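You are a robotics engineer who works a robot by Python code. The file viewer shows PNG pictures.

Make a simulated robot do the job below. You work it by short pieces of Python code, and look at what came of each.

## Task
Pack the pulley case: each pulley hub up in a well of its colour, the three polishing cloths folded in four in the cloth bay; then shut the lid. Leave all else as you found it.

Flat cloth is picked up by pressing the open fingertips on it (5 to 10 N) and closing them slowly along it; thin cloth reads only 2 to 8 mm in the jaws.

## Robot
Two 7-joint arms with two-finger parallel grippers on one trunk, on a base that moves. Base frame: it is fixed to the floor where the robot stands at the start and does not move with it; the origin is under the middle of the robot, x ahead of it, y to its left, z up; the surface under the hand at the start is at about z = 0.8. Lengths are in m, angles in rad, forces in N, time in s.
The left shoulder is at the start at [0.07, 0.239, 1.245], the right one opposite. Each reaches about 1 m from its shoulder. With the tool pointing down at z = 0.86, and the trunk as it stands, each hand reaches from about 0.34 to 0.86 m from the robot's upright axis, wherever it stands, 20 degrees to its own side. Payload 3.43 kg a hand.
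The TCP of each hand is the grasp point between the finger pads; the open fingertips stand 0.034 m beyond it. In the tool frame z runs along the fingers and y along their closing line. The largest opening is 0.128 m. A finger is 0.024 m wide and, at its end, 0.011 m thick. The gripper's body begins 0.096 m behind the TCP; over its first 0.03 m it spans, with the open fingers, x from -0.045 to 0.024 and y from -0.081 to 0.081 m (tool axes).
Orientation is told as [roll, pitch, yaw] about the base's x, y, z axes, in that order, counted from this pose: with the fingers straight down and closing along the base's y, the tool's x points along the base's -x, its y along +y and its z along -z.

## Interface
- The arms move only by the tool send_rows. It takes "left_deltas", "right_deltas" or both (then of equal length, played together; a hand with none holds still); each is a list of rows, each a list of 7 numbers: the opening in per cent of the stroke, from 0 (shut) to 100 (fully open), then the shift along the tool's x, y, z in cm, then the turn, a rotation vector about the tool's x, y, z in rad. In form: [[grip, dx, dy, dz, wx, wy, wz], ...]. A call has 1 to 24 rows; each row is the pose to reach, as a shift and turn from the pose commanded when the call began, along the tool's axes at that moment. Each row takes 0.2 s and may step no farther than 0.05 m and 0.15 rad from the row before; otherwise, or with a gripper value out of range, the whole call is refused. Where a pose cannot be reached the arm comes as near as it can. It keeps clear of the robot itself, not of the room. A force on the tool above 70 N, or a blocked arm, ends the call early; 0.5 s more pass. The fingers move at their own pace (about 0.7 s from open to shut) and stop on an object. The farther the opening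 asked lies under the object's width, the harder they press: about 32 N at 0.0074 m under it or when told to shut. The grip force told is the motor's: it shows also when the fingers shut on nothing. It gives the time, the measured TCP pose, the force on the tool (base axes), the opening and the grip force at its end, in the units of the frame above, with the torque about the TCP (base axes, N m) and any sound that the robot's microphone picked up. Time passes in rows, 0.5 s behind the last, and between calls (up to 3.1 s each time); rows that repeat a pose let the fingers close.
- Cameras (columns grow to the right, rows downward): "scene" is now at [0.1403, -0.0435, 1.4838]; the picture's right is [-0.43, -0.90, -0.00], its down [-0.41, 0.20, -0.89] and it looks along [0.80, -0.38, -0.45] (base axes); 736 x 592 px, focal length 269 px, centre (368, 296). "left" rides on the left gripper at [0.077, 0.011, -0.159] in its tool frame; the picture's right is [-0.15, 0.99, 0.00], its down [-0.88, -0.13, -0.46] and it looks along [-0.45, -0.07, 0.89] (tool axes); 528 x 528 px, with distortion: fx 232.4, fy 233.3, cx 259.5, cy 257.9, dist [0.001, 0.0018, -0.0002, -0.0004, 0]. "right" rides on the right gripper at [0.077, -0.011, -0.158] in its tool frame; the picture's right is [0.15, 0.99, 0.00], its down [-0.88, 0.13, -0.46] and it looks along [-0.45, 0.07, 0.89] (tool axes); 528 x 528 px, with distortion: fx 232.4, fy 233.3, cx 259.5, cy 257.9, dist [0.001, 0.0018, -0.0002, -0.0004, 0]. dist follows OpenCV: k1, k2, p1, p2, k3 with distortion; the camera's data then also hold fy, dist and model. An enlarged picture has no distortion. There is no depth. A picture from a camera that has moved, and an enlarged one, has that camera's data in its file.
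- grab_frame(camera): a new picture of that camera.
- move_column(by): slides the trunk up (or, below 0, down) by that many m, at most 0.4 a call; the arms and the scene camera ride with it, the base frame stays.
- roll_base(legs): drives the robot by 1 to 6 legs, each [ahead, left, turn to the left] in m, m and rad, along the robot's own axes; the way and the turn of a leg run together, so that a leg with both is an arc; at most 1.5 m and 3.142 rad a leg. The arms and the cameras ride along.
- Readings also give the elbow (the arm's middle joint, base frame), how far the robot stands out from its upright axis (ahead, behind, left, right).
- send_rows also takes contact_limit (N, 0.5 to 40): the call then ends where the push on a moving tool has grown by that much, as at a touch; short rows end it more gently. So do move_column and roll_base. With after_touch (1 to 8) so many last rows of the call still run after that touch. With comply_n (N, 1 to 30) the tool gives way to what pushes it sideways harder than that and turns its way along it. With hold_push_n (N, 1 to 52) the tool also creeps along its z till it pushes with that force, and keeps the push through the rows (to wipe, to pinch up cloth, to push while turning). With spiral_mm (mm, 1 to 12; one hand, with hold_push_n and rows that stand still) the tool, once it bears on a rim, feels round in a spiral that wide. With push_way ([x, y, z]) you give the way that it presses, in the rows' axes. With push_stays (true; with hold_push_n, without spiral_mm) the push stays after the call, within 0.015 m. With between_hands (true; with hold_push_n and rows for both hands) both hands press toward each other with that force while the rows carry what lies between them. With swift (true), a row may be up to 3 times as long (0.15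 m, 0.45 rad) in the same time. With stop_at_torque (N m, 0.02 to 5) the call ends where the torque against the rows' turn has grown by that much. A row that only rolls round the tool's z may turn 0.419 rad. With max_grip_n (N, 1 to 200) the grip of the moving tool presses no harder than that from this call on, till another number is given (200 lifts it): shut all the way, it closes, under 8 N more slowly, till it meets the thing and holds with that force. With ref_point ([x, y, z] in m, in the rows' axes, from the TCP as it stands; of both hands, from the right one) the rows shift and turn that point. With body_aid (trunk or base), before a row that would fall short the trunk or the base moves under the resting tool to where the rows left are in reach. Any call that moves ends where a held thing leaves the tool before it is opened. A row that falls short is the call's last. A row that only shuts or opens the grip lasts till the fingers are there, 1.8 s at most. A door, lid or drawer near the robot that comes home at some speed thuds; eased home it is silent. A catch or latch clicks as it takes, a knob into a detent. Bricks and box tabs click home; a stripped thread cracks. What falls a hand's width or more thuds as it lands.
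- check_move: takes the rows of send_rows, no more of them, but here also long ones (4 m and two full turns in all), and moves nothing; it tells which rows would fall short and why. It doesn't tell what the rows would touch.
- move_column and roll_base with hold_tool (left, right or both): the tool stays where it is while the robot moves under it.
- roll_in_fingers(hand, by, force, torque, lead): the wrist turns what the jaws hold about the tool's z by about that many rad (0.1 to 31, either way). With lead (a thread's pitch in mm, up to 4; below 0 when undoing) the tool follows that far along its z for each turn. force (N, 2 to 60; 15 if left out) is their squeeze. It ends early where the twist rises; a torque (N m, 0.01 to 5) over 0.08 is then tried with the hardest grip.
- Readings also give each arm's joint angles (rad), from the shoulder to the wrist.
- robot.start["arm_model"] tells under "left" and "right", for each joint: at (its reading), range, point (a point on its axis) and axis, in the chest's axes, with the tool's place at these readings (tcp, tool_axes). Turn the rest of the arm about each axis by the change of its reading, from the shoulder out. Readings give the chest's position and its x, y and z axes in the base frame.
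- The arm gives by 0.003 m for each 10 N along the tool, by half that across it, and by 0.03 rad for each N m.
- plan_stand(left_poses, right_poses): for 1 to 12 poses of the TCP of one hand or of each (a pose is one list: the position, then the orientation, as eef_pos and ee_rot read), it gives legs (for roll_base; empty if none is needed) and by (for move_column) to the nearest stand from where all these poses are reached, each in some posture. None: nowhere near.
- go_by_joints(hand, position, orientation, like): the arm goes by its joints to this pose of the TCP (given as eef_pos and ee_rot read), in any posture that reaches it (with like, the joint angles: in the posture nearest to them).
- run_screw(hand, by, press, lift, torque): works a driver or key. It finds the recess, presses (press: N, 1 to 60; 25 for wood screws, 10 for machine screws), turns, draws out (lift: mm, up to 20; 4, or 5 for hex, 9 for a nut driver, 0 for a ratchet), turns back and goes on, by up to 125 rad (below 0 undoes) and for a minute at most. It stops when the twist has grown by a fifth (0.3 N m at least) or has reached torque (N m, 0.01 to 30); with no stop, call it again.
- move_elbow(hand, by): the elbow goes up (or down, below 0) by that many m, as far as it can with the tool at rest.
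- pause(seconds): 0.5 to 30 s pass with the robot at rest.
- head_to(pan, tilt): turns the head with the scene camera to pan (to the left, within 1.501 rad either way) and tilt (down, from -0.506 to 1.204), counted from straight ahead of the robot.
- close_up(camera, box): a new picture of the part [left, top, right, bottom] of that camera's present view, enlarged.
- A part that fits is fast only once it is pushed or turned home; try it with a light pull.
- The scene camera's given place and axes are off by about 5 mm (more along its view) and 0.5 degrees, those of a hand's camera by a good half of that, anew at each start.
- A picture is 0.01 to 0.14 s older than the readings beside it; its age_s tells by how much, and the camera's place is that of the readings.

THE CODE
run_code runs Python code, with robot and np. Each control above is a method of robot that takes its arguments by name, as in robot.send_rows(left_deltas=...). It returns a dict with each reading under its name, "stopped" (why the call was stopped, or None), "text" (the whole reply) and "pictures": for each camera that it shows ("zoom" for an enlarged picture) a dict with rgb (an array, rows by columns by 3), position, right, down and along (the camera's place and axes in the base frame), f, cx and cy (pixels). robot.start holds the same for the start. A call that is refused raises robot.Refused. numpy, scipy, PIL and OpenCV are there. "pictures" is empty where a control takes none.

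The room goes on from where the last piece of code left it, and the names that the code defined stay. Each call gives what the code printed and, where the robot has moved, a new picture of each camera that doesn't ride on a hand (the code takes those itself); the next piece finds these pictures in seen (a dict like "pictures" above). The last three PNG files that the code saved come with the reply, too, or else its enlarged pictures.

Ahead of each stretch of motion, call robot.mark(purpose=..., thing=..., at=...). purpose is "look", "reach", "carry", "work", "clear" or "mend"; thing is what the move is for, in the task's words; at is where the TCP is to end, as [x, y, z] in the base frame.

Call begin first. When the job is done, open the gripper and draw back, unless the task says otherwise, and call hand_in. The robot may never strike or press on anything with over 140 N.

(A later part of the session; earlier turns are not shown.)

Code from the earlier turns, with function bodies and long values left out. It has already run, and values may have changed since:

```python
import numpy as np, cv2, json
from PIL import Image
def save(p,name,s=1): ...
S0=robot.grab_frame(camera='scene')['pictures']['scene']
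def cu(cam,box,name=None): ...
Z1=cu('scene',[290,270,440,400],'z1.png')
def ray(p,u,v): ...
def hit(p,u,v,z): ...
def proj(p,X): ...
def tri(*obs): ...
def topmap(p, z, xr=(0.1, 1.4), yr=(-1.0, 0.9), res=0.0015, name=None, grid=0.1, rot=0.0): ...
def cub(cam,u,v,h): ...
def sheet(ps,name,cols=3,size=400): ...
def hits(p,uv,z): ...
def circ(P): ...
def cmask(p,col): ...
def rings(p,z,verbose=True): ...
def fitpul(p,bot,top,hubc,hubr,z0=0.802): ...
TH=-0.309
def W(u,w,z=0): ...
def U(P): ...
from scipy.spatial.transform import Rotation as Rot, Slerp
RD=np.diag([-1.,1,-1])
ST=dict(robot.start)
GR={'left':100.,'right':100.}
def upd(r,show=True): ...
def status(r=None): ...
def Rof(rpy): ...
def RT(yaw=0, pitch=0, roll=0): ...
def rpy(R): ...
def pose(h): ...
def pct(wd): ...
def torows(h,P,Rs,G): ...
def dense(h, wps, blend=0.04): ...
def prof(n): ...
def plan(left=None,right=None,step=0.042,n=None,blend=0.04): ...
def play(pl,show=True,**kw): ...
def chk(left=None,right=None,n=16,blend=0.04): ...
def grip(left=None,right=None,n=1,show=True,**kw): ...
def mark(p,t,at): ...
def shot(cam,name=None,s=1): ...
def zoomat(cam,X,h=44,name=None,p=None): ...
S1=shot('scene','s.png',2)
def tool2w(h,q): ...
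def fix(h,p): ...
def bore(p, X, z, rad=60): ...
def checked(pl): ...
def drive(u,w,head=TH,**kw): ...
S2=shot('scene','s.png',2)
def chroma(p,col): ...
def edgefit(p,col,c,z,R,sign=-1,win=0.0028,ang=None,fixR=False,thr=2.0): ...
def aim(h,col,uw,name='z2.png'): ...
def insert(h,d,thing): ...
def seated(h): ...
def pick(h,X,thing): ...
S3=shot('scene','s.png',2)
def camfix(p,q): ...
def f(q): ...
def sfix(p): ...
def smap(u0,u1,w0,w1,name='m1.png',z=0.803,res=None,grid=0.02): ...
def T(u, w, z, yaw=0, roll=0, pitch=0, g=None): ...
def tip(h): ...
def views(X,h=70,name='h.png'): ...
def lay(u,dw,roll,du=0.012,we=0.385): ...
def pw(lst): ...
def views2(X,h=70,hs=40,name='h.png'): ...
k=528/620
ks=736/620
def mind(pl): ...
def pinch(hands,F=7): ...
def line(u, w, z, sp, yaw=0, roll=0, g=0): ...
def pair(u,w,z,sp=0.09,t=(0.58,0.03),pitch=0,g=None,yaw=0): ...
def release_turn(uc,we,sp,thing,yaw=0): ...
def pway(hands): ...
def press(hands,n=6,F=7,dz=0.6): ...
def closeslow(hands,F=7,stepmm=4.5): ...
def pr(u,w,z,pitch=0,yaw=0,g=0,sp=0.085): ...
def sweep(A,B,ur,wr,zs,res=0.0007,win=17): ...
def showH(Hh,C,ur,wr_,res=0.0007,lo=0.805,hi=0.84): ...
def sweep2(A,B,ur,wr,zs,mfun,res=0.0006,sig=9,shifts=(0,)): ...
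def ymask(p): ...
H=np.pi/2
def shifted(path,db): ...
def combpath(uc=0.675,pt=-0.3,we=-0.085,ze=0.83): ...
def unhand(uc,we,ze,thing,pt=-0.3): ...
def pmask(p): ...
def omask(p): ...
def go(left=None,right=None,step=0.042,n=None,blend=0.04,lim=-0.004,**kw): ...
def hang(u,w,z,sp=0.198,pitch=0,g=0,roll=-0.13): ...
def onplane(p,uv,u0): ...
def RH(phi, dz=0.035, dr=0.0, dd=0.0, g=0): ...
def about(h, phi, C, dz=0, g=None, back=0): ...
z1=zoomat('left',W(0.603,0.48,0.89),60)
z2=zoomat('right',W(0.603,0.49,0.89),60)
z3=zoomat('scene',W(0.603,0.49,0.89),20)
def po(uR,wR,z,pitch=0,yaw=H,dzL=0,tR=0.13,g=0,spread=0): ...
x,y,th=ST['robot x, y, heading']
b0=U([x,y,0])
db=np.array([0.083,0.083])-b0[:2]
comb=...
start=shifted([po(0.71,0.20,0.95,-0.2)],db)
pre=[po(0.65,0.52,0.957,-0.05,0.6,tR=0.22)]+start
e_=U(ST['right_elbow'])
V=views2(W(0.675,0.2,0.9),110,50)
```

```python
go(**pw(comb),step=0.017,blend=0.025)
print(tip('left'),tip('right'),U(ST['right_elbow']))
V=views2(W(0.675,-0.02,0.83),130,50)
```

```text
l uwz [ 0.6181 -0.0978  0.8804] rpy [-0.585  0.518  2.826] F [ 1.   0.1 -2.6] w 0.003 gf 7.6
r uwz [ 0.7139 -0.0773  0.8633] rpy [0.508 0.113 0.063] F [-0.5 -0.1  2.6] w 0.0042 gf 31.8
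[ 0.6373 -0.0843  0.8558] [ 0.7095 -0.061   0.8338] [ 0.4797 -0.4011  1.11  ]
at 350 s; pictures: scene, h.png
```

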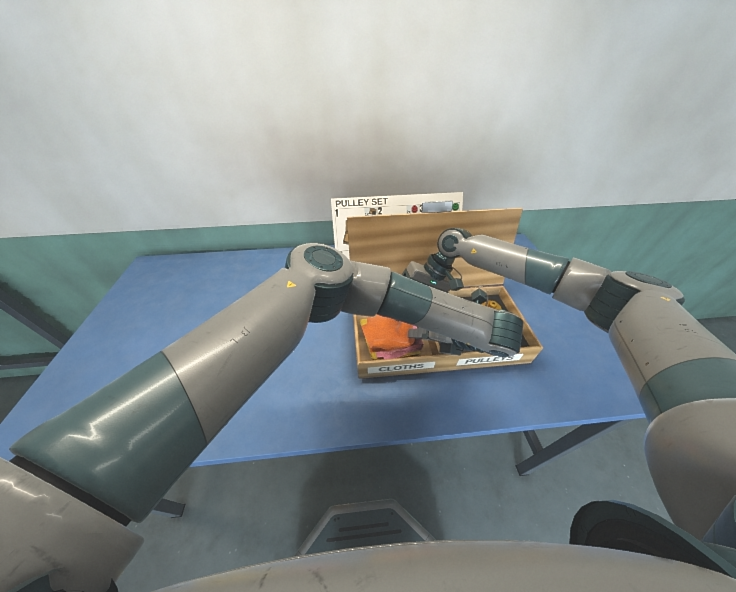

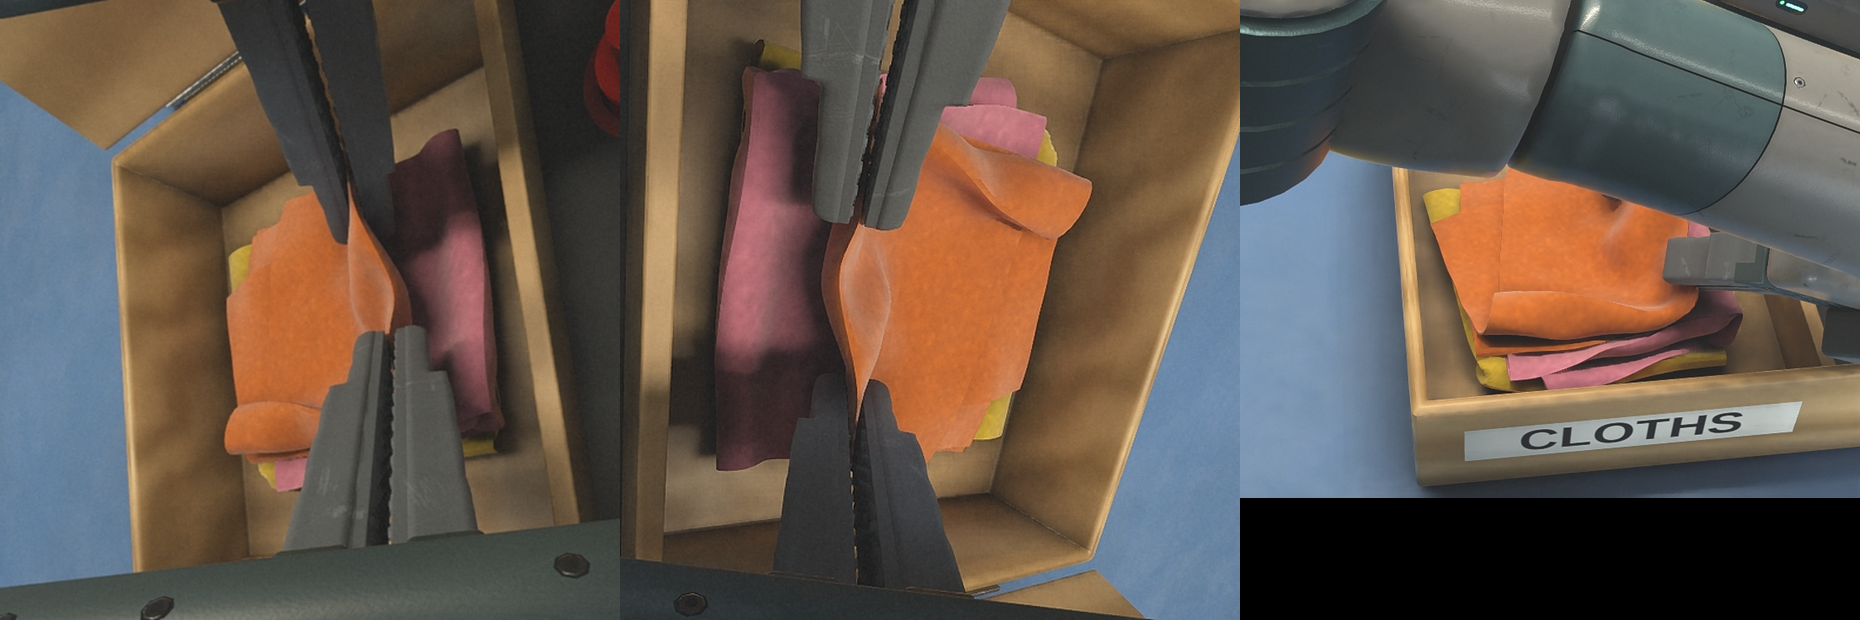

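```python
mark('clear','orange polishing cloth',po(0.70,-0.07,0.945,-0.15)[1][0])
grip(left=12,right=12,show=False)
go(**pw([po(0.709,-0.066,0.848,-0.5,dzL=-0.012,g=18),po(0.707,-0.088,0.88,-0.42,dzL=-0.012,g=22,spread=0.005),po(0.705,-0.085,0.945,-0.15,dzL=-0.02,g=25,spread=0.04,tR=0.05)]),step=0.018,blend=0.02)
V=views2(W(0.67,-0.03,0.835),110,50)
m=[topmap(v,0.83,xr=(0.55,0.78),yr=(-0.15,0.08),res=0.00037,rot=TH,grid=0.02) for v in V];sheet(m,'m1.png',cols=3,size=620)
```

```text
l uwz [ 0.5734 -0.1006  0.9935] rpy [-0.183  0.595  3.037] F [ 0.8 -0.7 -1.9] w 0.0331 gf 0.1
r uwz [ 0.7067 -0.0896  0.9793] rpy [0.15  0.052 0.007] F [ 0.1 -0.3  0.2] w 0.0331 gf 0.1
at 355 s; pictures: scene, h.png, m1.png
```

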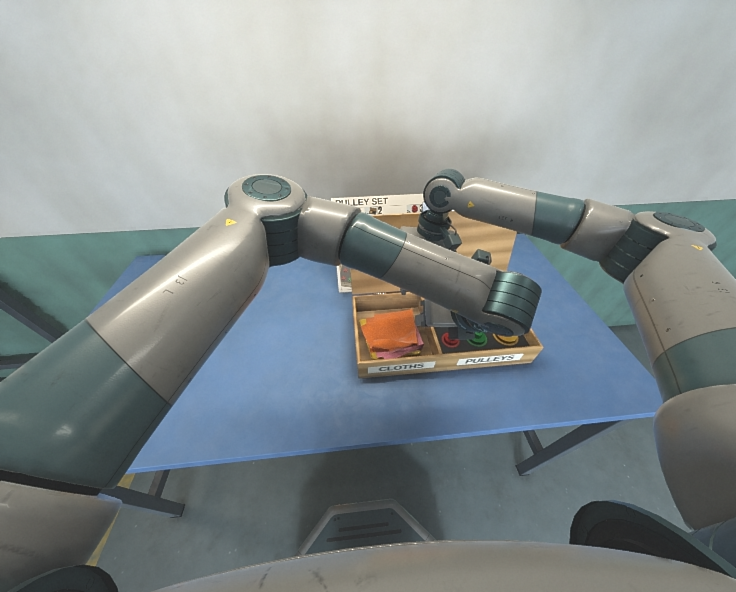

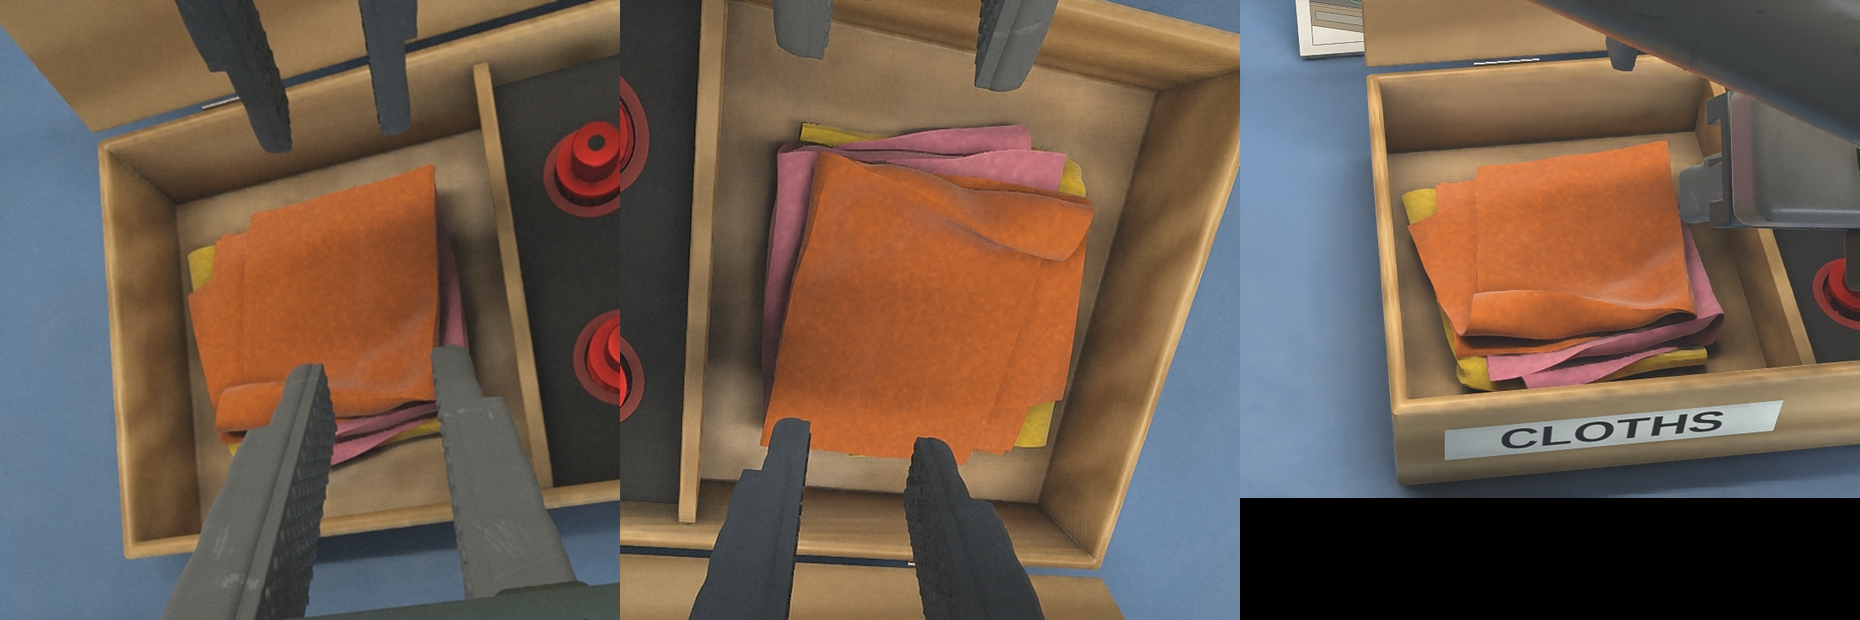

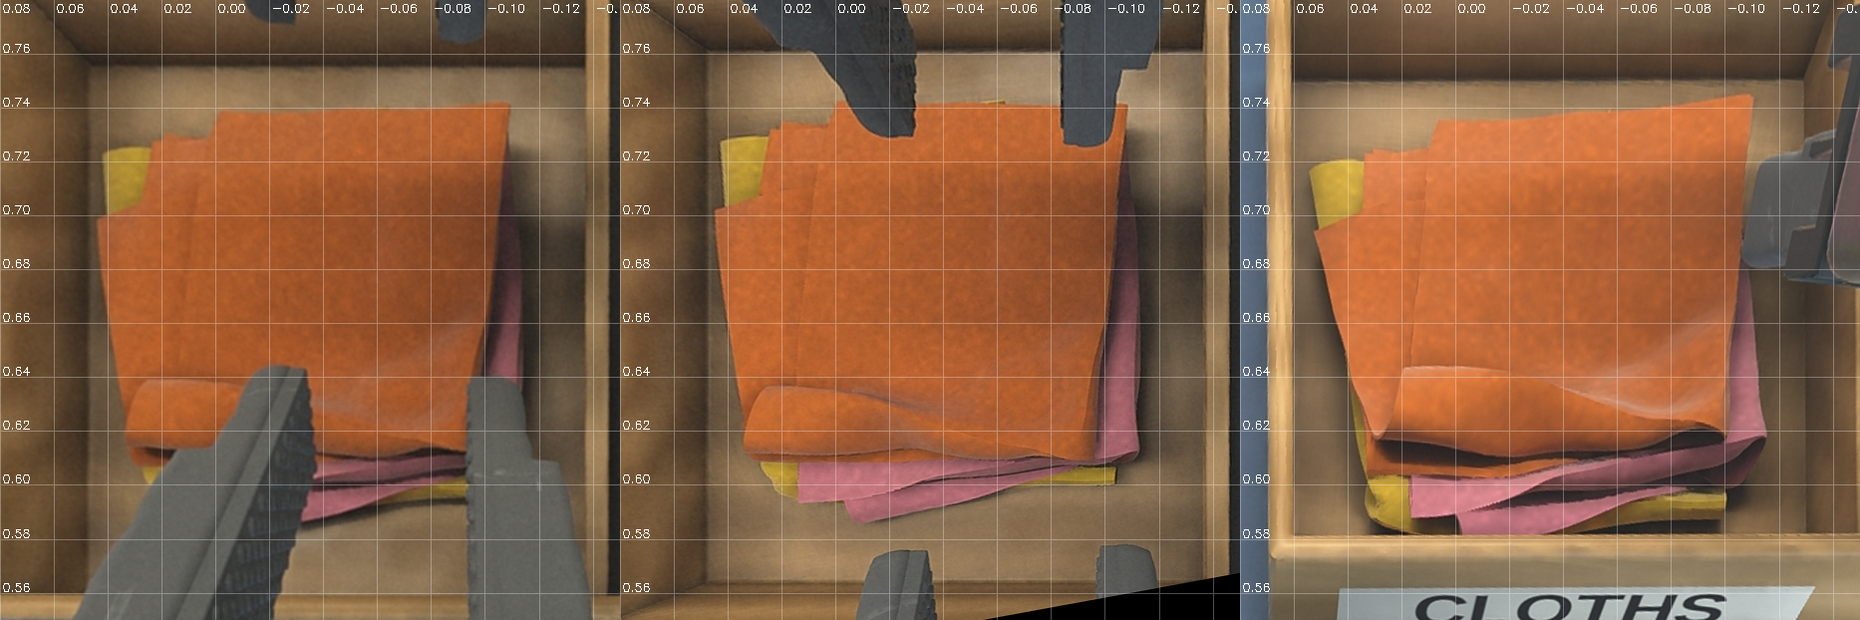

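```python
z1=zoomat('left',W(0.63,0.0,0.84),44);z2=zoomat('right',W(0.63,0.0,0.84),50);z3=zoomat('scene',W(0.64,-0.02,0.84),30)
sheet([z1,z2,z3],'h.png',cols=3,size=620);V2=(fix('left',z1),fix('right',z2),sfix(z3))
for n_,a_,b_,c_ in(('roll crest end',(222,391),(446,260),(234,294)),('roll front end',(219,432),(472,205),(224,334)),('front right',(434,400),(199,154),(457,316)),('back right',(433,165),(141,443),(427,141)),('inner corner',(189,293),(443,400),(168,225)),('top corner',(253,213),(344,463),(238,167))):
    X,e_=tri((V[0],a_[0]*k,a_[1]*k),(V[1],b_[0]*k,b_[1]*k),(V[2],c_[0]*ks,c_[1]*ks));print(n_,U(X),e_)
```

```text
roll crest end [0.6352 0.0208 0.8425] [0.001, 0.001, 0.0006]
roll front end [0.6126 0.0278 0.8388] [0.0006, 0.0004, 0.0002]
front right [ 0.6105 -0.0959  0.8422] [0.002, 0.0013, 0.0014]
back right [ 0.7378 -0.1087  0.8367] [0.001, 0.0006, 0.0006]
inner corner [0.7053 0.0516 0.817 ] [0.0013, 0.0014, 0.0003]
top corner [0.7468 0.0052 0.8155] [0.0011, 0.001, 0.0001]
at 355 s; pictures: h.png
```

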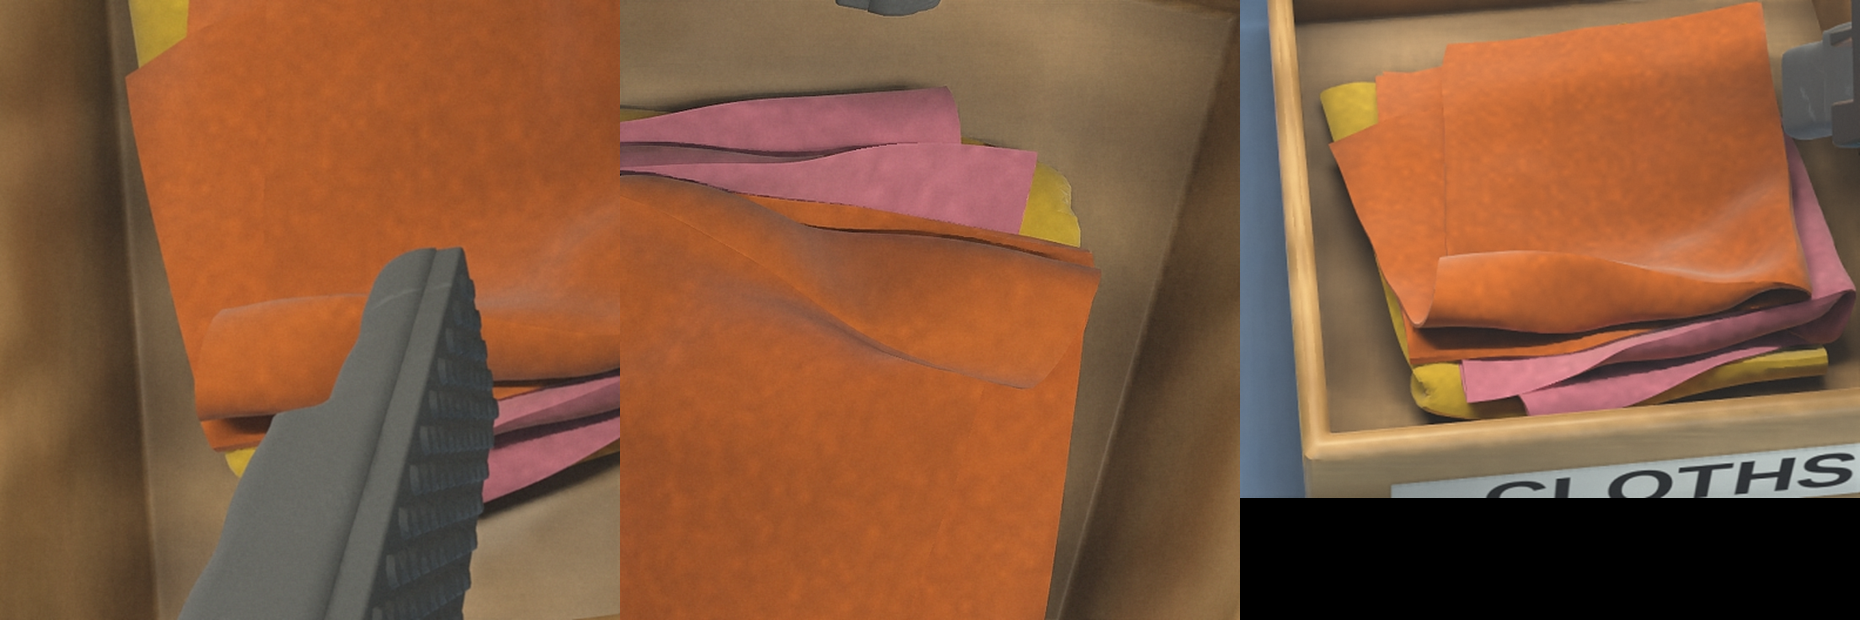

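```python
ur3=(0.59,0.69);wr3=(-0.05,0.05)
zsB=sfix(zoomat('scene',W(0.635,0.0,0.835),20))
for A_,B_ in((V2[0],V2[1]),(zsB,V2[1]),(zsB,V2[0])):
    Hh,C=sweep2(A_,B_,ur3,wr3,np.arange(0.81,0.86,0.0005),omask,shifts=(-3,-2,-1,0,1,2,3),res=0.0004,sig=9)
    print(np.where(C>0.4,(Hh-0.8)*1000,-1)[12::12,25::25].round().astype(int).T)
# tail edge profile
for a_,b_,c_ in(((215,312),(418,386),(200,258)),((196,400),(478,272),(180,326))):
    X,e_=tri((V2[0],a_[0]*k,a_[1]*k),(V2[1],b_[0]*k,b_[1]*k),(V2[2],c_[0]*ks,c_[1]*ks));print(U(X),e_)
def enh(p):
    g=cv2.cvtColor(p['rgb'],cv2.COLOR_RGB2LAB);g[...,0]=cv2.createCLAHE(4,(4,4)).apply(g[...,0]);return cv2.cvtColor(g,cv2.COLOR_LAB2RGB)
sheet([enh(V2[0]),enh(V2[1]),enh(zsB)],'h.png',cols=3,size=620)
```

```text
[[22 22 21 21 21 22 24 25 22 25 25 39 41 41 41 45 44 43 41 42]
 [20 20 20 47 46 46 46 46 46 45 42 41 59 59 59 59 59 59 59 59]
 [20 19 19 20 20 21 21 21 21 59 59 57 57 45 51 33 -1 -1 -1 -1]
 [19 20 20 21 21 21 21 21 21 22 44 43 43 43 41 -1 -1 -1 -1 -1]
 [19 19 19 19 20 20 21 20 19 -1 -1 44 43 42 43 44 44 -1 -1 -1]
 [18 18 18 17 17 17 17 18 19 20 44 43 43 42 -1 -1 -1 -1 -1 -1]
 [17 17 17 16 17 17 17 18 20 -1 -1 -1 -1 -1 -1 -1 -1 -1 -1 -1]
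 [16 16 16 16 16 16 16 17 17 -1 -1 -1 -1 -1 -1 -1 -1 -1 -1 -1]
 [17 16 15 15 15 16 16 17 18 20 23 25 -1 41 -1 25 25 -1 -1 -1]]
[[-1 -1 -1 -1 29 29 28 -1 -1 23 25 22 42 45 43 44 46 46 13 49]
 [22 22 22 22 22 23 23 24 24 24 25 -1 31 33 36 -1 -1 38 -1 -1]
 [21 21 21 21 22 22 23 -1 39 -1 -1 -1 -1 52 40 39 59 -1 -1 -1]
 [22 22 22 22 22 23 23 -1 -1 -1 43 43 17 45 45 38 25 -1 -1 16]
 [21 21 21 22 22 22 22 -1 53 -1 44 44 44 44 43 25 24 -1 -1 49]
 [20 21 21 20 20 20 20 -1 -1 -1 44 44 44 41 -1 22 22 -1 -1 49]
 [20 20 19 19 19 19 20 37 38 -1 -1 44 45 -1 27 22 22 -1 -1 -1]
 [19 19 19 19 19 18 18 19 -1 -1 -1 -1 -1 -1 28 28 -1 -1 -1 -1]
 [19 19 18 18 18 18 18 19 19 -1 36 -1 47 47 47 32 27 -1 -1 -1]]
[[21 -1 -1 -1 24 24 28 -1 -1 21 25 20 41 44 42 44 46 46 16 49]
 [22 22 22 23 23 23 24 24 24 25 26 -1 29 33 10 31 25 -1 -1 -1]
 [23 22 22 22 23 23 23 24 -1 59 41 42 -1 -1 47 43 26 26 -1 -1]
 [23 23 23 23 24 23 24 25 -1 -1 42 42 43 45 44 42 42 -1 -1 -1]
 [22 22 23 23 22 23 24 -1 -1 -1 43 43 44 45 44 -1 -1 -1 -1 -1]
 [22 22 22 21 22 22 22 -1 -1 -1 44 44 45 45 -1 -1 -1 -1 -1 -1]
 [21 21 21 21 21 21 21 22 -1 -1 -1 -1 -1 -1 -1 -1 -1 -1 -1 -1]
 [21 20 20 20 20 20 20 20 -1 -1 -1 -1 -1 -1 -1 -1 -1 -1 -1 -1]
 [22 21 20 20 20 20 20 21 22 -1 29 29 -1 -1 -1 -1 27 -1 -1 -1]]
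[0.6357 0.0206 0.8418] [0.0002, 0.0008, 0.0007]
[0.6148 0.0292 0.8374] [0.0029, 0.0016, 0.0017]
at 355 s; pictures: h.png
```

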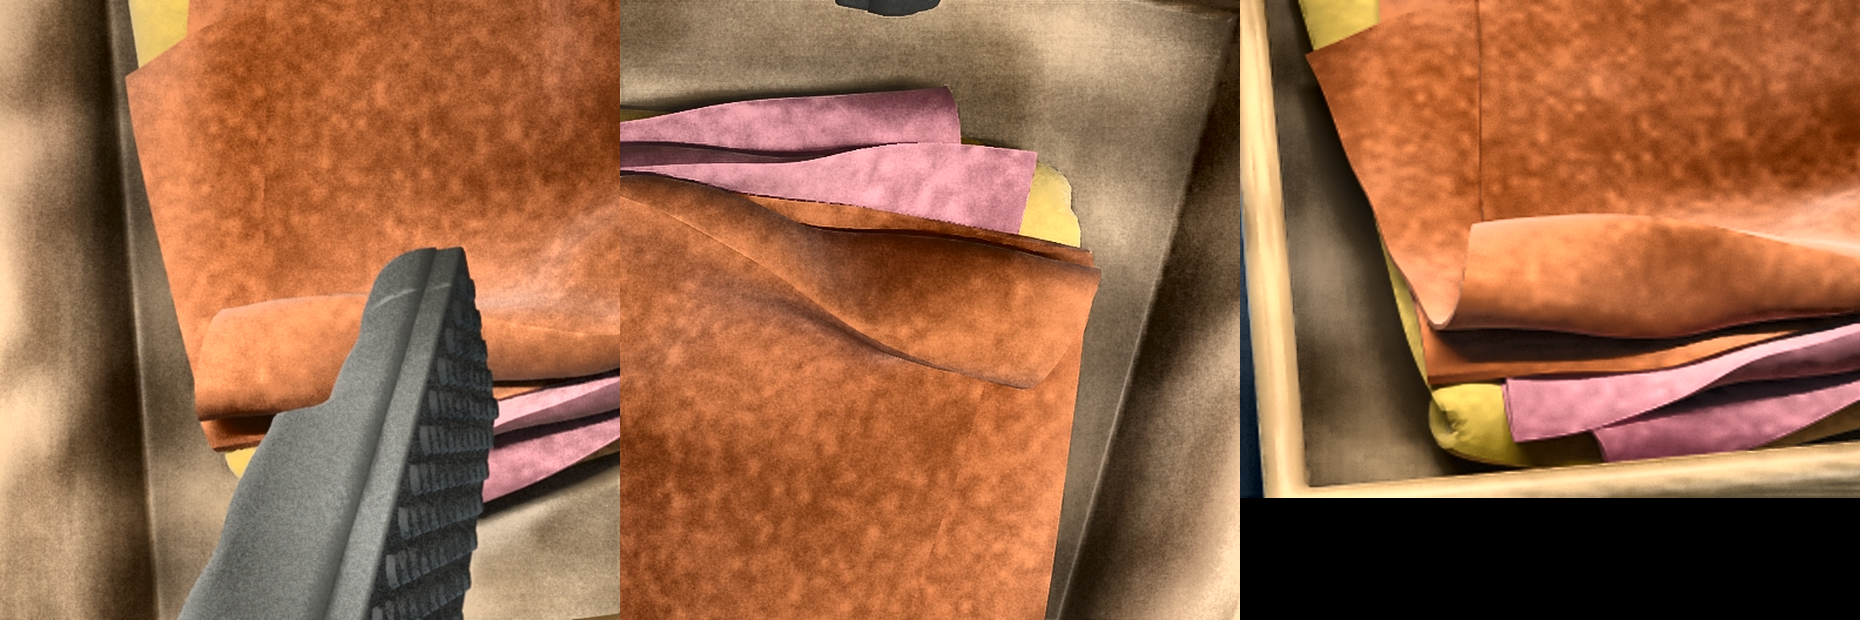

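```python
print(tip('left'), tip('right'))
p=shot('scene','s.png',1.5) if True else None
```

```text
[ 0.5927 -0.0964  0.9658] [ 0.7049 -0.0846  0.9457]
at 355 s; pictures: s.png
```

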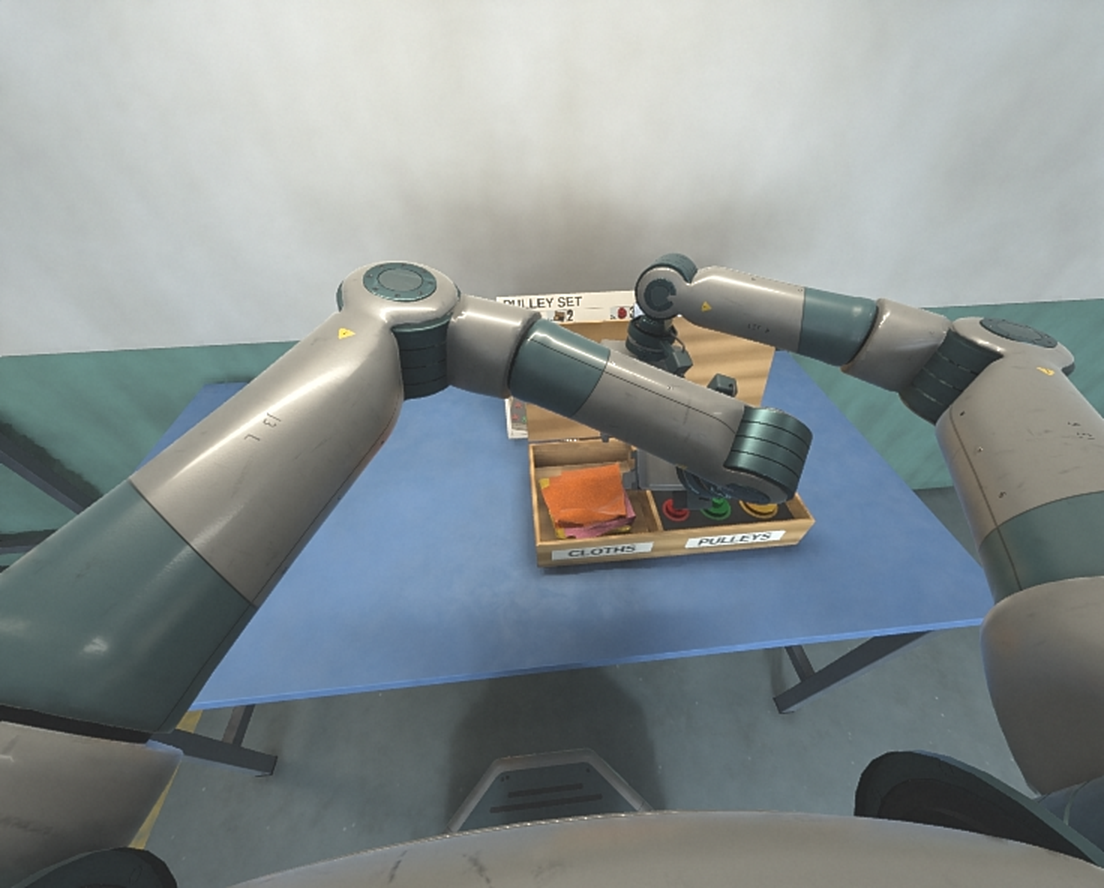

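```python
X=W(0.67,-0.02,0.825)
z1=zoomat('left',X,110,'z1.png');z2=zoomat('right',X,130,'z2.png');z3=zoomat('scene',X,45,'z3.png')
print(z1['rgb'].shape,z3['rgb'].shape)
```

```text
(528, 528, 3) (592, 736, 3)
at 355 s; pictures: z1.png, z2.png, z3.png
```

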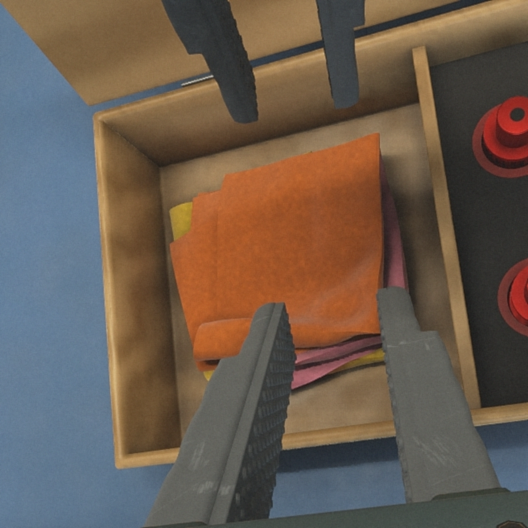

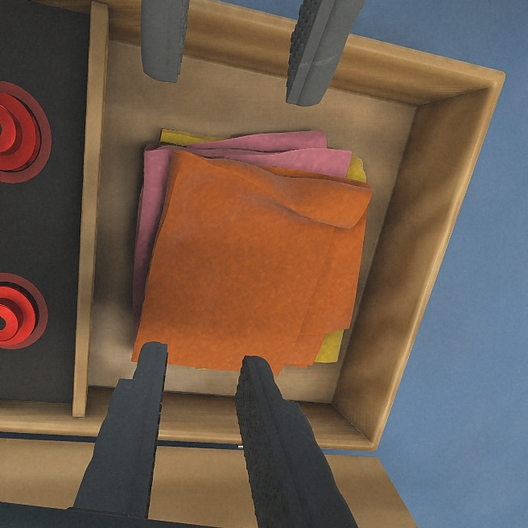

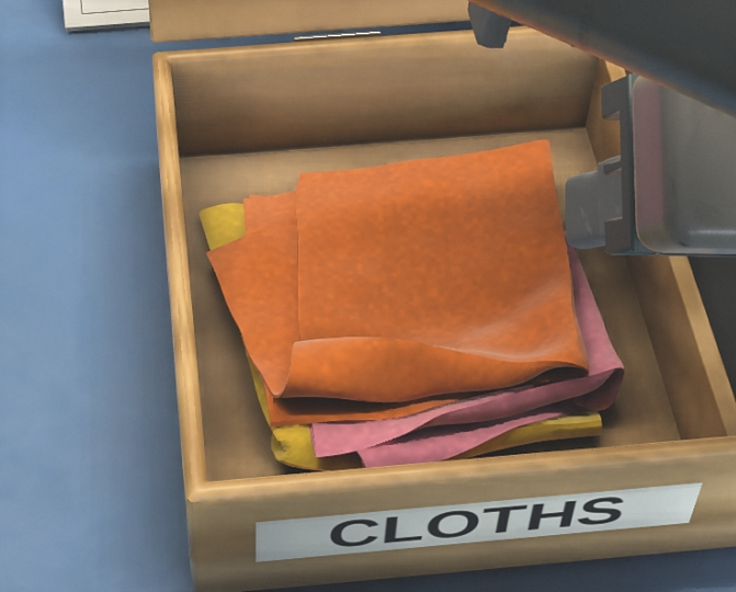

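```python
a=shot('left','l.png',1.6)
z=zoomat('scene',W(0.85,-0.165,1.10),80,'z3.png')
print(ST.keys())
print({k:v for k,v in ST.items() if 'joint' in k or 'chest' in k or 'elbow' in k})
import glob,os
print(sorted(glob.glob('*.png'),key=os.path.getmtime))
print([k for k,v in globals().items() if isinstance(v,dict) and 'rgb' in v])
```

```text
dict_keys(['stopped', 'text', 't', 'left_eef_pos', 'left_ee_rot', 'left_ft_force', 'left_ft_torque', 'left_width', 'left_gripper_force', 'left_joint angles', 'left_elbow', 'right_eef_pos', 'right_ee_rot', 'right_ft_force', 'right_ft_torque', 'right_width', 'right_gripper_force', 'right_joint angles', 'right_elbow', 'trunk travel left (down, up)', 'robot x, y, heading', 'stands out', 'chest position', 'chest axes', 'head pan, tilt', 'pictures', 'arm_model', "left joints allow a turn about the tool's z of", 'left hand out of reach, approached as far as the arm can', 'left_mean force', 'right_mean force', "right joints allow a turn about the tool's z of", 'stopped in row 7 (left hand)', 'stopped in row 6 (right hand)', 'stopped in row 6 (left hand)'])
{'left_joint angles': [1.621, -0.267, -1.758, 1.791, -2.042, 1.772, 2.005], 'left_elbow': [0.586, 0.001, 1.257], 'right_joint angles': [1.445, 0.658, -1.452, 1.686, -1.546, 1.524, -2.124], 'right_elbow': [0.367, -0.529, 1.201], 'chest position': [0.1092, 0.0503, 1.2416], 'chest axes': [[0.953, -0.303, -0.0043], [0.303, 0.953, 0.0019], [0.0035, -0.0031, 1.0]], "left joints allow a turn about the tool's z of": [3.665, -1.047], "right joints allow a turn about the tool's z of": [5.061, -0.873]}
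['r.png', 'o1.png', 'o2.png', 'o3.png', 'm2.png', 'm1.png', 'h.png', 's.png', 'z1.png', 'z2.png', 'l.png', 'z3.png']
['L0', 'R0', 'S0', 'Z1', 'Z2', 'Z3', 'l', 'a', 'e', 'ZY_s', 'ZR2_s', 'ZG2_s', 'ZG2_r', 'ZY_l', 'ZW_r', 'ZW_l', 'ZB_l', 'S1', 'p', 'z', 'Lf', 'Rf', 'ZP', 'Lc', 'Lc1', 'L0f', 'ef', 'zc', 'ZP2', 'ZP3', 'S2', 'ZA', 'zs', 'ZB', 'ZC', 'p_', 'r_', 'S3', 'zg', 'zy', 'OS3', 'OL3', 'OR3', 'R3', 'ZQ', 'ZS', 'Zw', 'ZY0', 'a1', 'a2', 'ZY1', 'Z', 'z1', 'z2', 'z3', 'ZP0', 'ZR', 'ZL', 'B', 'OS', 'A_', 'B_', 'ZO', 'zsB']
at 355 s; pictures: l.png, z3.png
```

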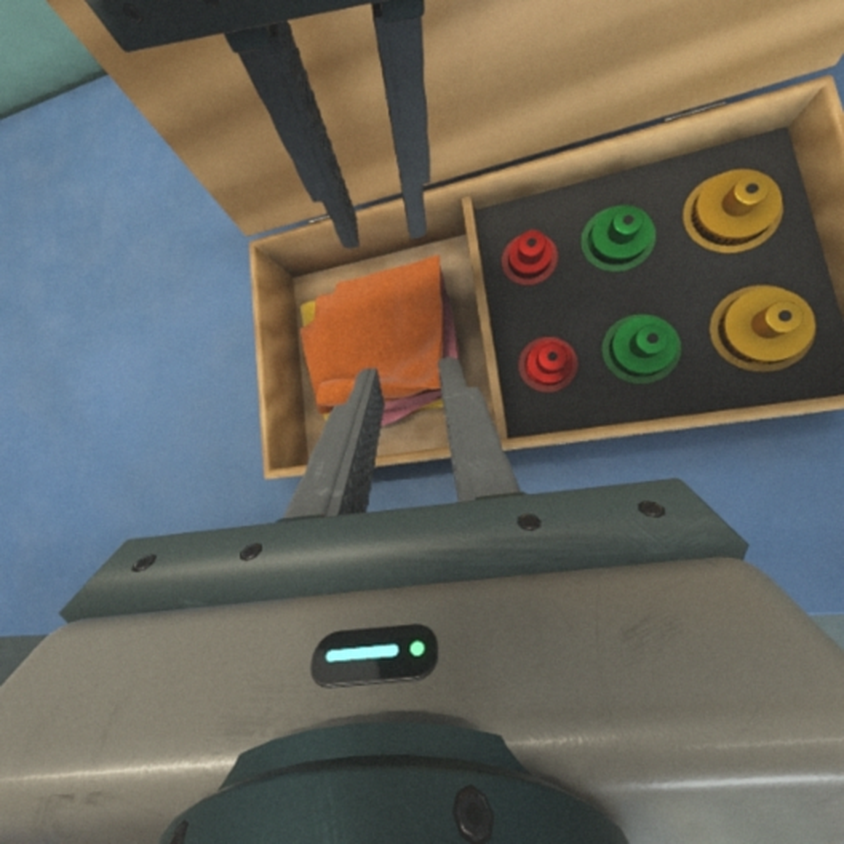

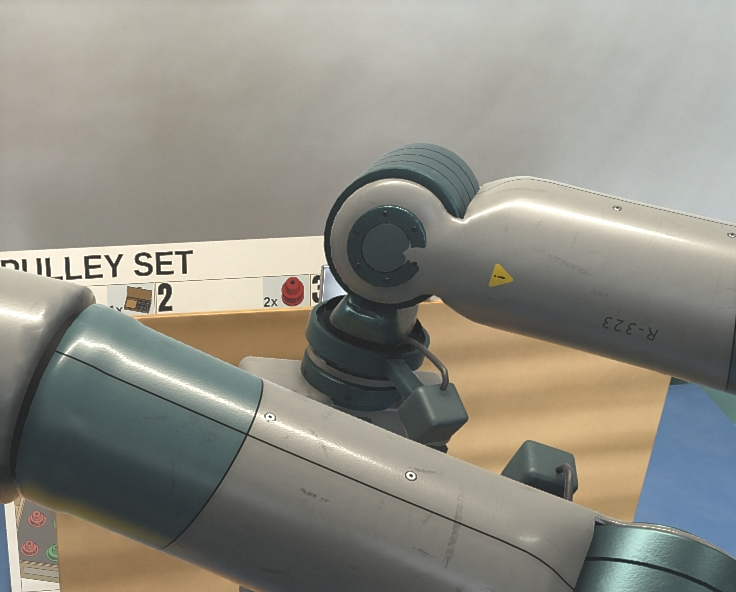

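```python
Xt=W(0.855,-0.165,1.11)
out=[];names=[]
for k,v in list(globals().items()):
    if isinstance(v,dict) and 'rgb' in v and 'position' in v:
        d=(Xt-np.array(v['position']))@np.array(v['along'])
        if d<0.05: continue
        uv=proj(v,Xt);Hh,Ww=v['rgb'].shape[:2]
        if 10<uv[0]<Ww-10 and 10<uv[1]<Hh-10:
            print(k,uv.round(0),round(v['f']/d),U(v['position']))
            h=int(v['f']/d*0.09)
            im=Image.fromarray(v['rgb']).crop((int(uv[0]-h),int(uv[1]-h),int(uv[0]+h),int(uv[1]+h))).resize((360,360),Image.BICUBIC)
            im=np.array(im);cv2.putText(im,k,(4,18),0,0.7,(255,0,0),2);out.append(im)
while len(out)%4: out.append(np.zeros((360,360,3),np.uint8))
Image.fromarray(np.vstack([np.hstack(out[i:i+4]) for i in range(0,len(out),4)])).save('h.png')
```

```text
R0 [252. 453.] 557 [ 0.3997 -0.3738  1.3229]
S0 [391. 298.] 330 [0.1469 0.0012 1.4838]
Z1 [485. 126.] 1503 [0.1469 0.0012 1.4838]
S1 [626. 256.] 447 [0.1253 0.0592 1.4581]
p [436. 206.] 385 [0.2224 0.0728 1.4508]
z [370. 282.] 1425 [0.2224 0.0728 1.4508]
S2 [302. 229.] 426 [ 0.2904 -0.2649  1.4536]
S3 [594. 228.] 429 [0.3602 0.4165 1.4483]
at 355 s; pictures: h.png
```

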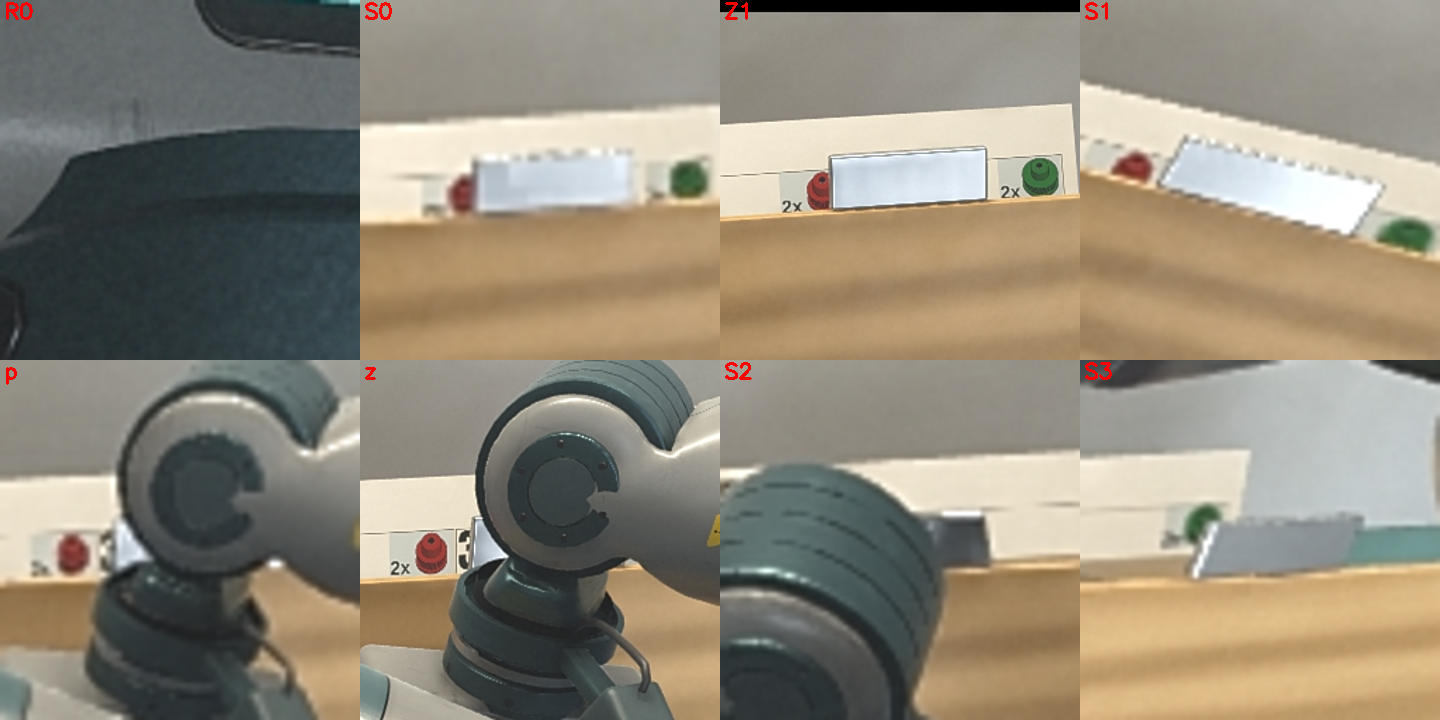

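```python
def cropinfo(v,X=Xt,r=0.09):
    d=(X-np.array(v['position']))@np.array(v['along']);uv=proj(v,X);h=int(v['f']/d*r)
    return int(uv[0]-h),int(uv[1]-h),(int(uv[0]+h)-int(uv[0]-h))/360,(int(uv[1]+h)-int(uv[1]-h))/360
def ob(v,x,y):
    x0,y0,kx,ky=cropinfo(v);return (sfix(v),x0+x*kx-0.5,y0+y*ky-0.5)
pts={'tabTL':[(Z1,110,156),(S1,108,137),(S3,137,162),(S0,114,159)],
'tabTR':[(Z1,266,148),(S1,305,184),(S3,283,156),(S0,273,151),(S2,264,153)],
'tabBL':[(Z1,112,210),(S1,81,186),(S3,115,217),(S0,116,213)],
'tabBR':[(Z1,267,200),(S1,271,235),(S3,269,207),(S0,274,204),(S2,271,204)],
'cardTR':[(Z1,352,104),(S3,169,91)]}
for k,v in pts.items():
    X,e=tri(*[ob(*o) for o in v]);print(k,U(X),e)
am=ST['arm_model'];print(am['left'])
print(ST['trunk travel left (down, up)'])
```

```text
tabTL [ 0.8492 -0.1239  1.1249] [0.0007, 0.0015, 0.0006, 0.0009]
tabTR [ 0.852  -0.2028  1.123 ] [0.001, 0.0009, 0.0002, 0.0007, 0.0003]
tabBL [ 0.843  -0.1246  1.0987] [0.0008, 0.0005, 0.0001, 0.001]
tabBR [ 0.842  -0.2028  1.0997] [0.001, 0.0015, 0.0011, 0.0005, 0.0011]
cardTR [ 1.0244 -0.3062  1.0618] [0.0003, 0.0003]
{'at': [1.8949, 0.26546, -1.63607, 1.80676, -1.26624, 1.51826, -1.61722], 'range': [[-1.15192, 2.96706], [-0.40143, 2.56563], [-2.56563, 2.56563], [0.03491, 2.51327], [-2.86234, 2.86234], [-2.00713, 2.00713], [-3.00197, 3.00197]], 'point': [[0.0661, 0.1656, 0.0003], [0.0661, 0.2417, 0.0001], [0.1835, 0.2755, 0.0399], [0.4663, 0.323, 0.1336], [0.5025, 0.2165, 0.1384], [0.5134, -0.0118, 0.1272], [0.5139, -0.012, 0.0722]], 'axis': [[0.0, -1.0, 0.0019], [-0.3215, 0.0018, 0.9469], [-0.9137, -0.2629, -0.3098], [0.3046, 0.0612, -0.9505], [-0.0478, 0.9977, 0.0489], [0.9988, 0.0475, 0.0077], [-0.0078, 0.0032, 1.0]], 'slides': [False, False, False, False, False, False, False], 'tcp':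 [0.5153, -0.0126, -0.1088], 'tool_axes': [[-1.0, -0.0011, -0.0078], [-0.001, 1.0, -0.0032], [0.0078, -0.0032, -1.0]]}
[-0.723, 0.217]
at 355 s; pictures: none, as the robot has not moved
```

```python
HU,HZ=0.783,0.88
def arcT(phi,rad,pitch,roll=0,g=None,w=-0.1635,yaw=H):
    f=np.radians(phi);return T(HU-rad*np.cos(f),w,HZ+rad*np.sin(f),yaw,roll,pitch,g)
def chkw(h,wps):
    r=robot.check_move(**{h+'_deltas':torows(h,[w[0] for w in wps],[w[1] for w in wps],[GR[h]]*len(wps))});print(r['text'][:900])
pre=[T(0.635,0.008,0.90,H,0,0.3),T(0.635,0.008,0.83,H,0,0.4),T(0.585,0.014,0.835,H,0,0.4),T(0.60,0.0,0.95,H,0,0.2),T(0.75,-0.1,1.17,H,0,-0.2)]
for roll in (0,-0.3):
    chkw('left',pre+[arcT(105,0.27,-0.2,roll)]+[arcT(ph,0.235,np.interp(ph,[0,105],[-1.0,-0.2]),roll) for ph in (105,90,75,60,45,30,15,0)])
chkw('right',[T(0.68,-0.2,1.02,-0.5,0.3,0),T(0.62,-0.45,1.10,-H,1.0,0)])
chkw('right',[T(0.68,-0.2,1.02,-0.5,0.3,0),T(0.60,-0.45,1.08,-H,0.8,0)])
```

```text
left hand would fall short: row 5, 6, 7, 8, 9, 10, 11, 12, 13, 14 (row 5: the arm would meet the other arm; short by 0.119 m and 0.175 rad; the last pose is in reach with the trunk moved by -0.55 m; with body_aid the robot looks for a place from which the rows are in reach)
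left hand would fall short: row 5, 6, 7, 8, 9, 10, 11, 12, 13, 14 (row 5: the arm would meet the other arm; short by 0.119 m and 0.175 rad; another posture of the arm reaches the last pose; with body_aid the robot looks for a place from which the rows are in reach)
every row is in reach
every row is in reach
at 355 s; pictures: scene
```

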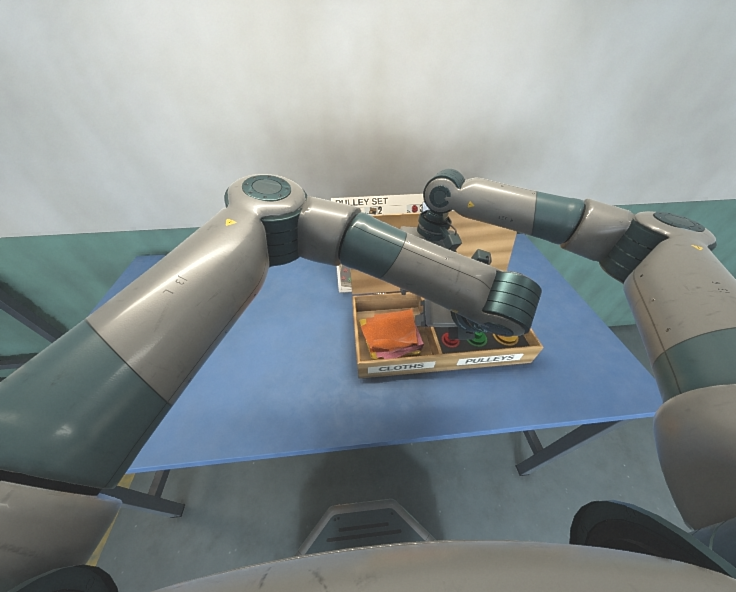

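```python
wl=[T(0.59,-0.03,0.96,2.5,0,-0.25,pct(0.026)),T(0.64,0.008,0.875,H,0,0.35,pct(0.02))]
wr=[T(0.68,-0.22,1.0,-0.3,0.3,0),T(0.62,-0.48,1.10,-H,1.0,0)]
pl=plan(wl,wr);print(checked(pl));print(mind(pl))
mark('mend','orange polishing cloth',wl[-1][0])
r=go(left=wl,right=wr)
print(tip('left'),tip('right'))
A,B,C=views2(W(0.635,0.008,0.84),70,35)
```

```text
every row is in reach
[0.045 0.038 0.049 0.082 0.101 0.128 0.157 0.187 0.218 0.235 0.25  0.268
 0.288 0.31  0.333 0.355 0.37  0.377]
l uwz [0.6514 0.0086 0.9067] rpy [ 0.353 -0.002  1.576] F [-1.2  0.2  0.6] w 0.0209 gf 0.1
r uwz [ 0.6193 -0.5086  1.1185] rpy [ 0.007  0.997 -1.567] F [-1.4 -1.9  1.5] w 0.0331 gf 0.1
[0.6397 0.0086 0.8748] [ 0.6194 -0.48    1.1   ]
at 359 s; pictures: scene, h.png
```

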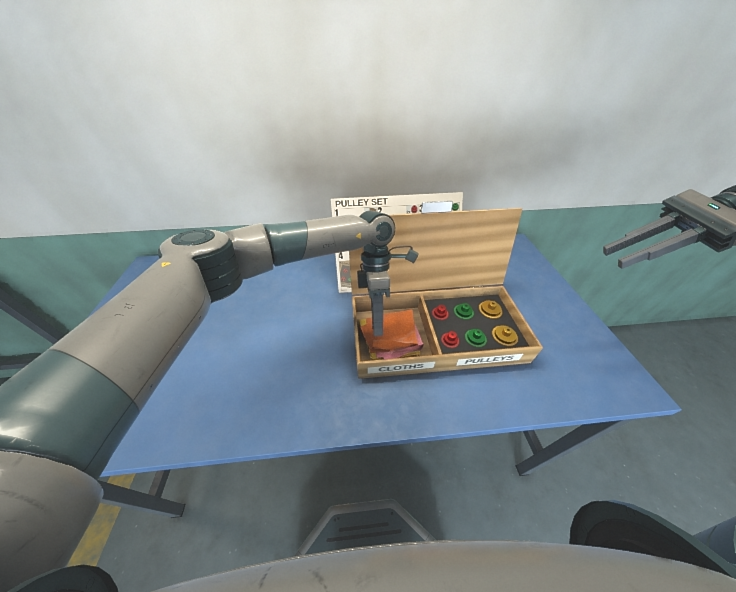

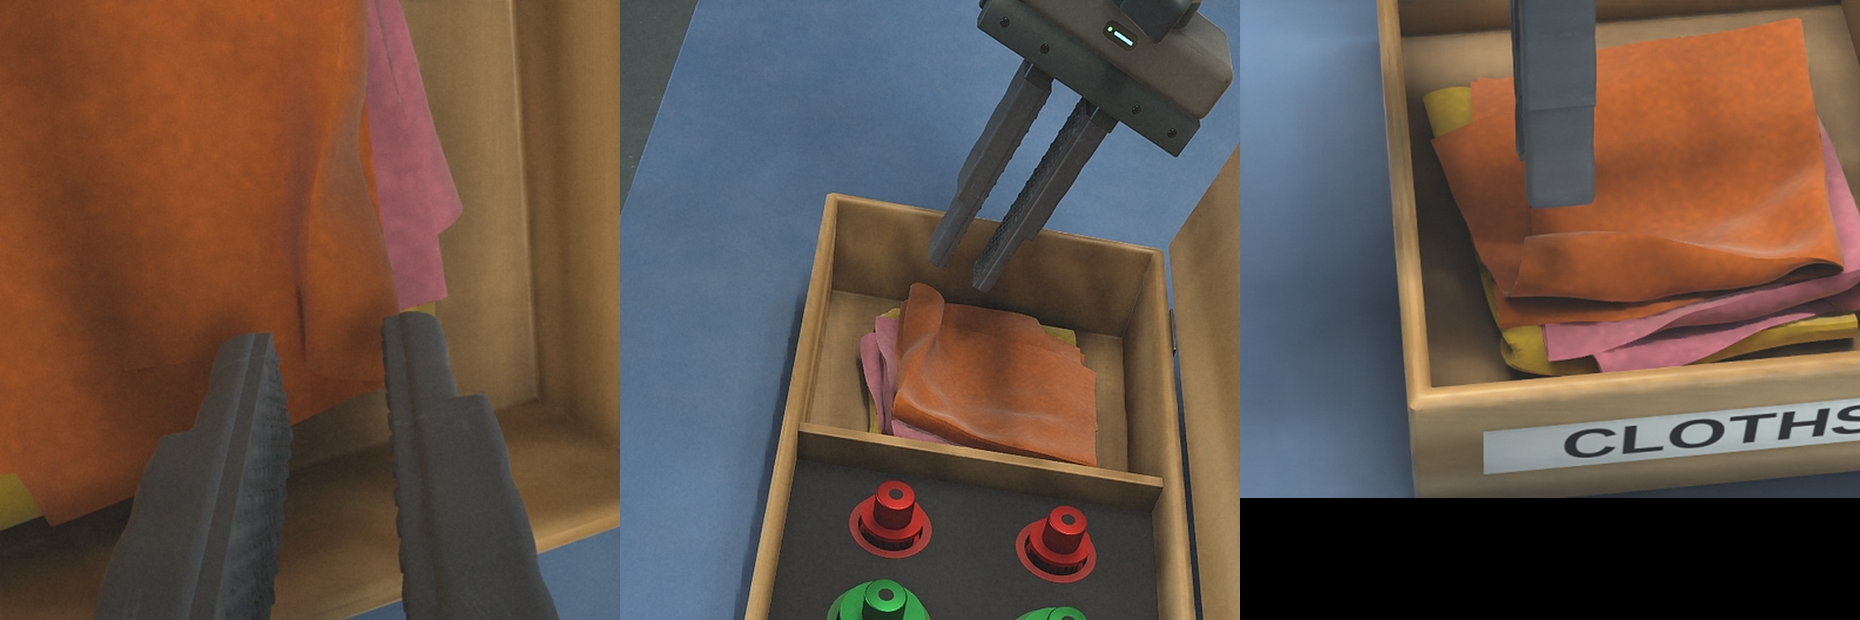

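```python
k=528/620;ks=736/620
X,e=tri((A,307*k,365*k),(B,320*k,294*k),(C,285*ks,238*ks));print(U(X),e)
X,e=tri((A,302*k,290*k),(B,323*k,306*k),(C,335*ks,232*ks));print(U(X),e)
X,e=tri((A,396*k,300*k),(B,284*k,312*k));print(U(X),e)
a=cu('right',[int(v) for v in np.r_[proj(shot('right'),W(0.635,0.008,0.84))-30,proj(shot('right'),W(0.635,0.008,0.84))+30]],'z1.png')
```

```text
[0.6344 0.0197 0.8451] [0.004, 0.0034, 0.0015]
[0.6345 0.0009 0.849 ] [0.0036, 0.0038, 0.003]
[0.611  0.0092 0.8386] [0.0003, 0.0003]
at 359 s; pictures: z1.png
```

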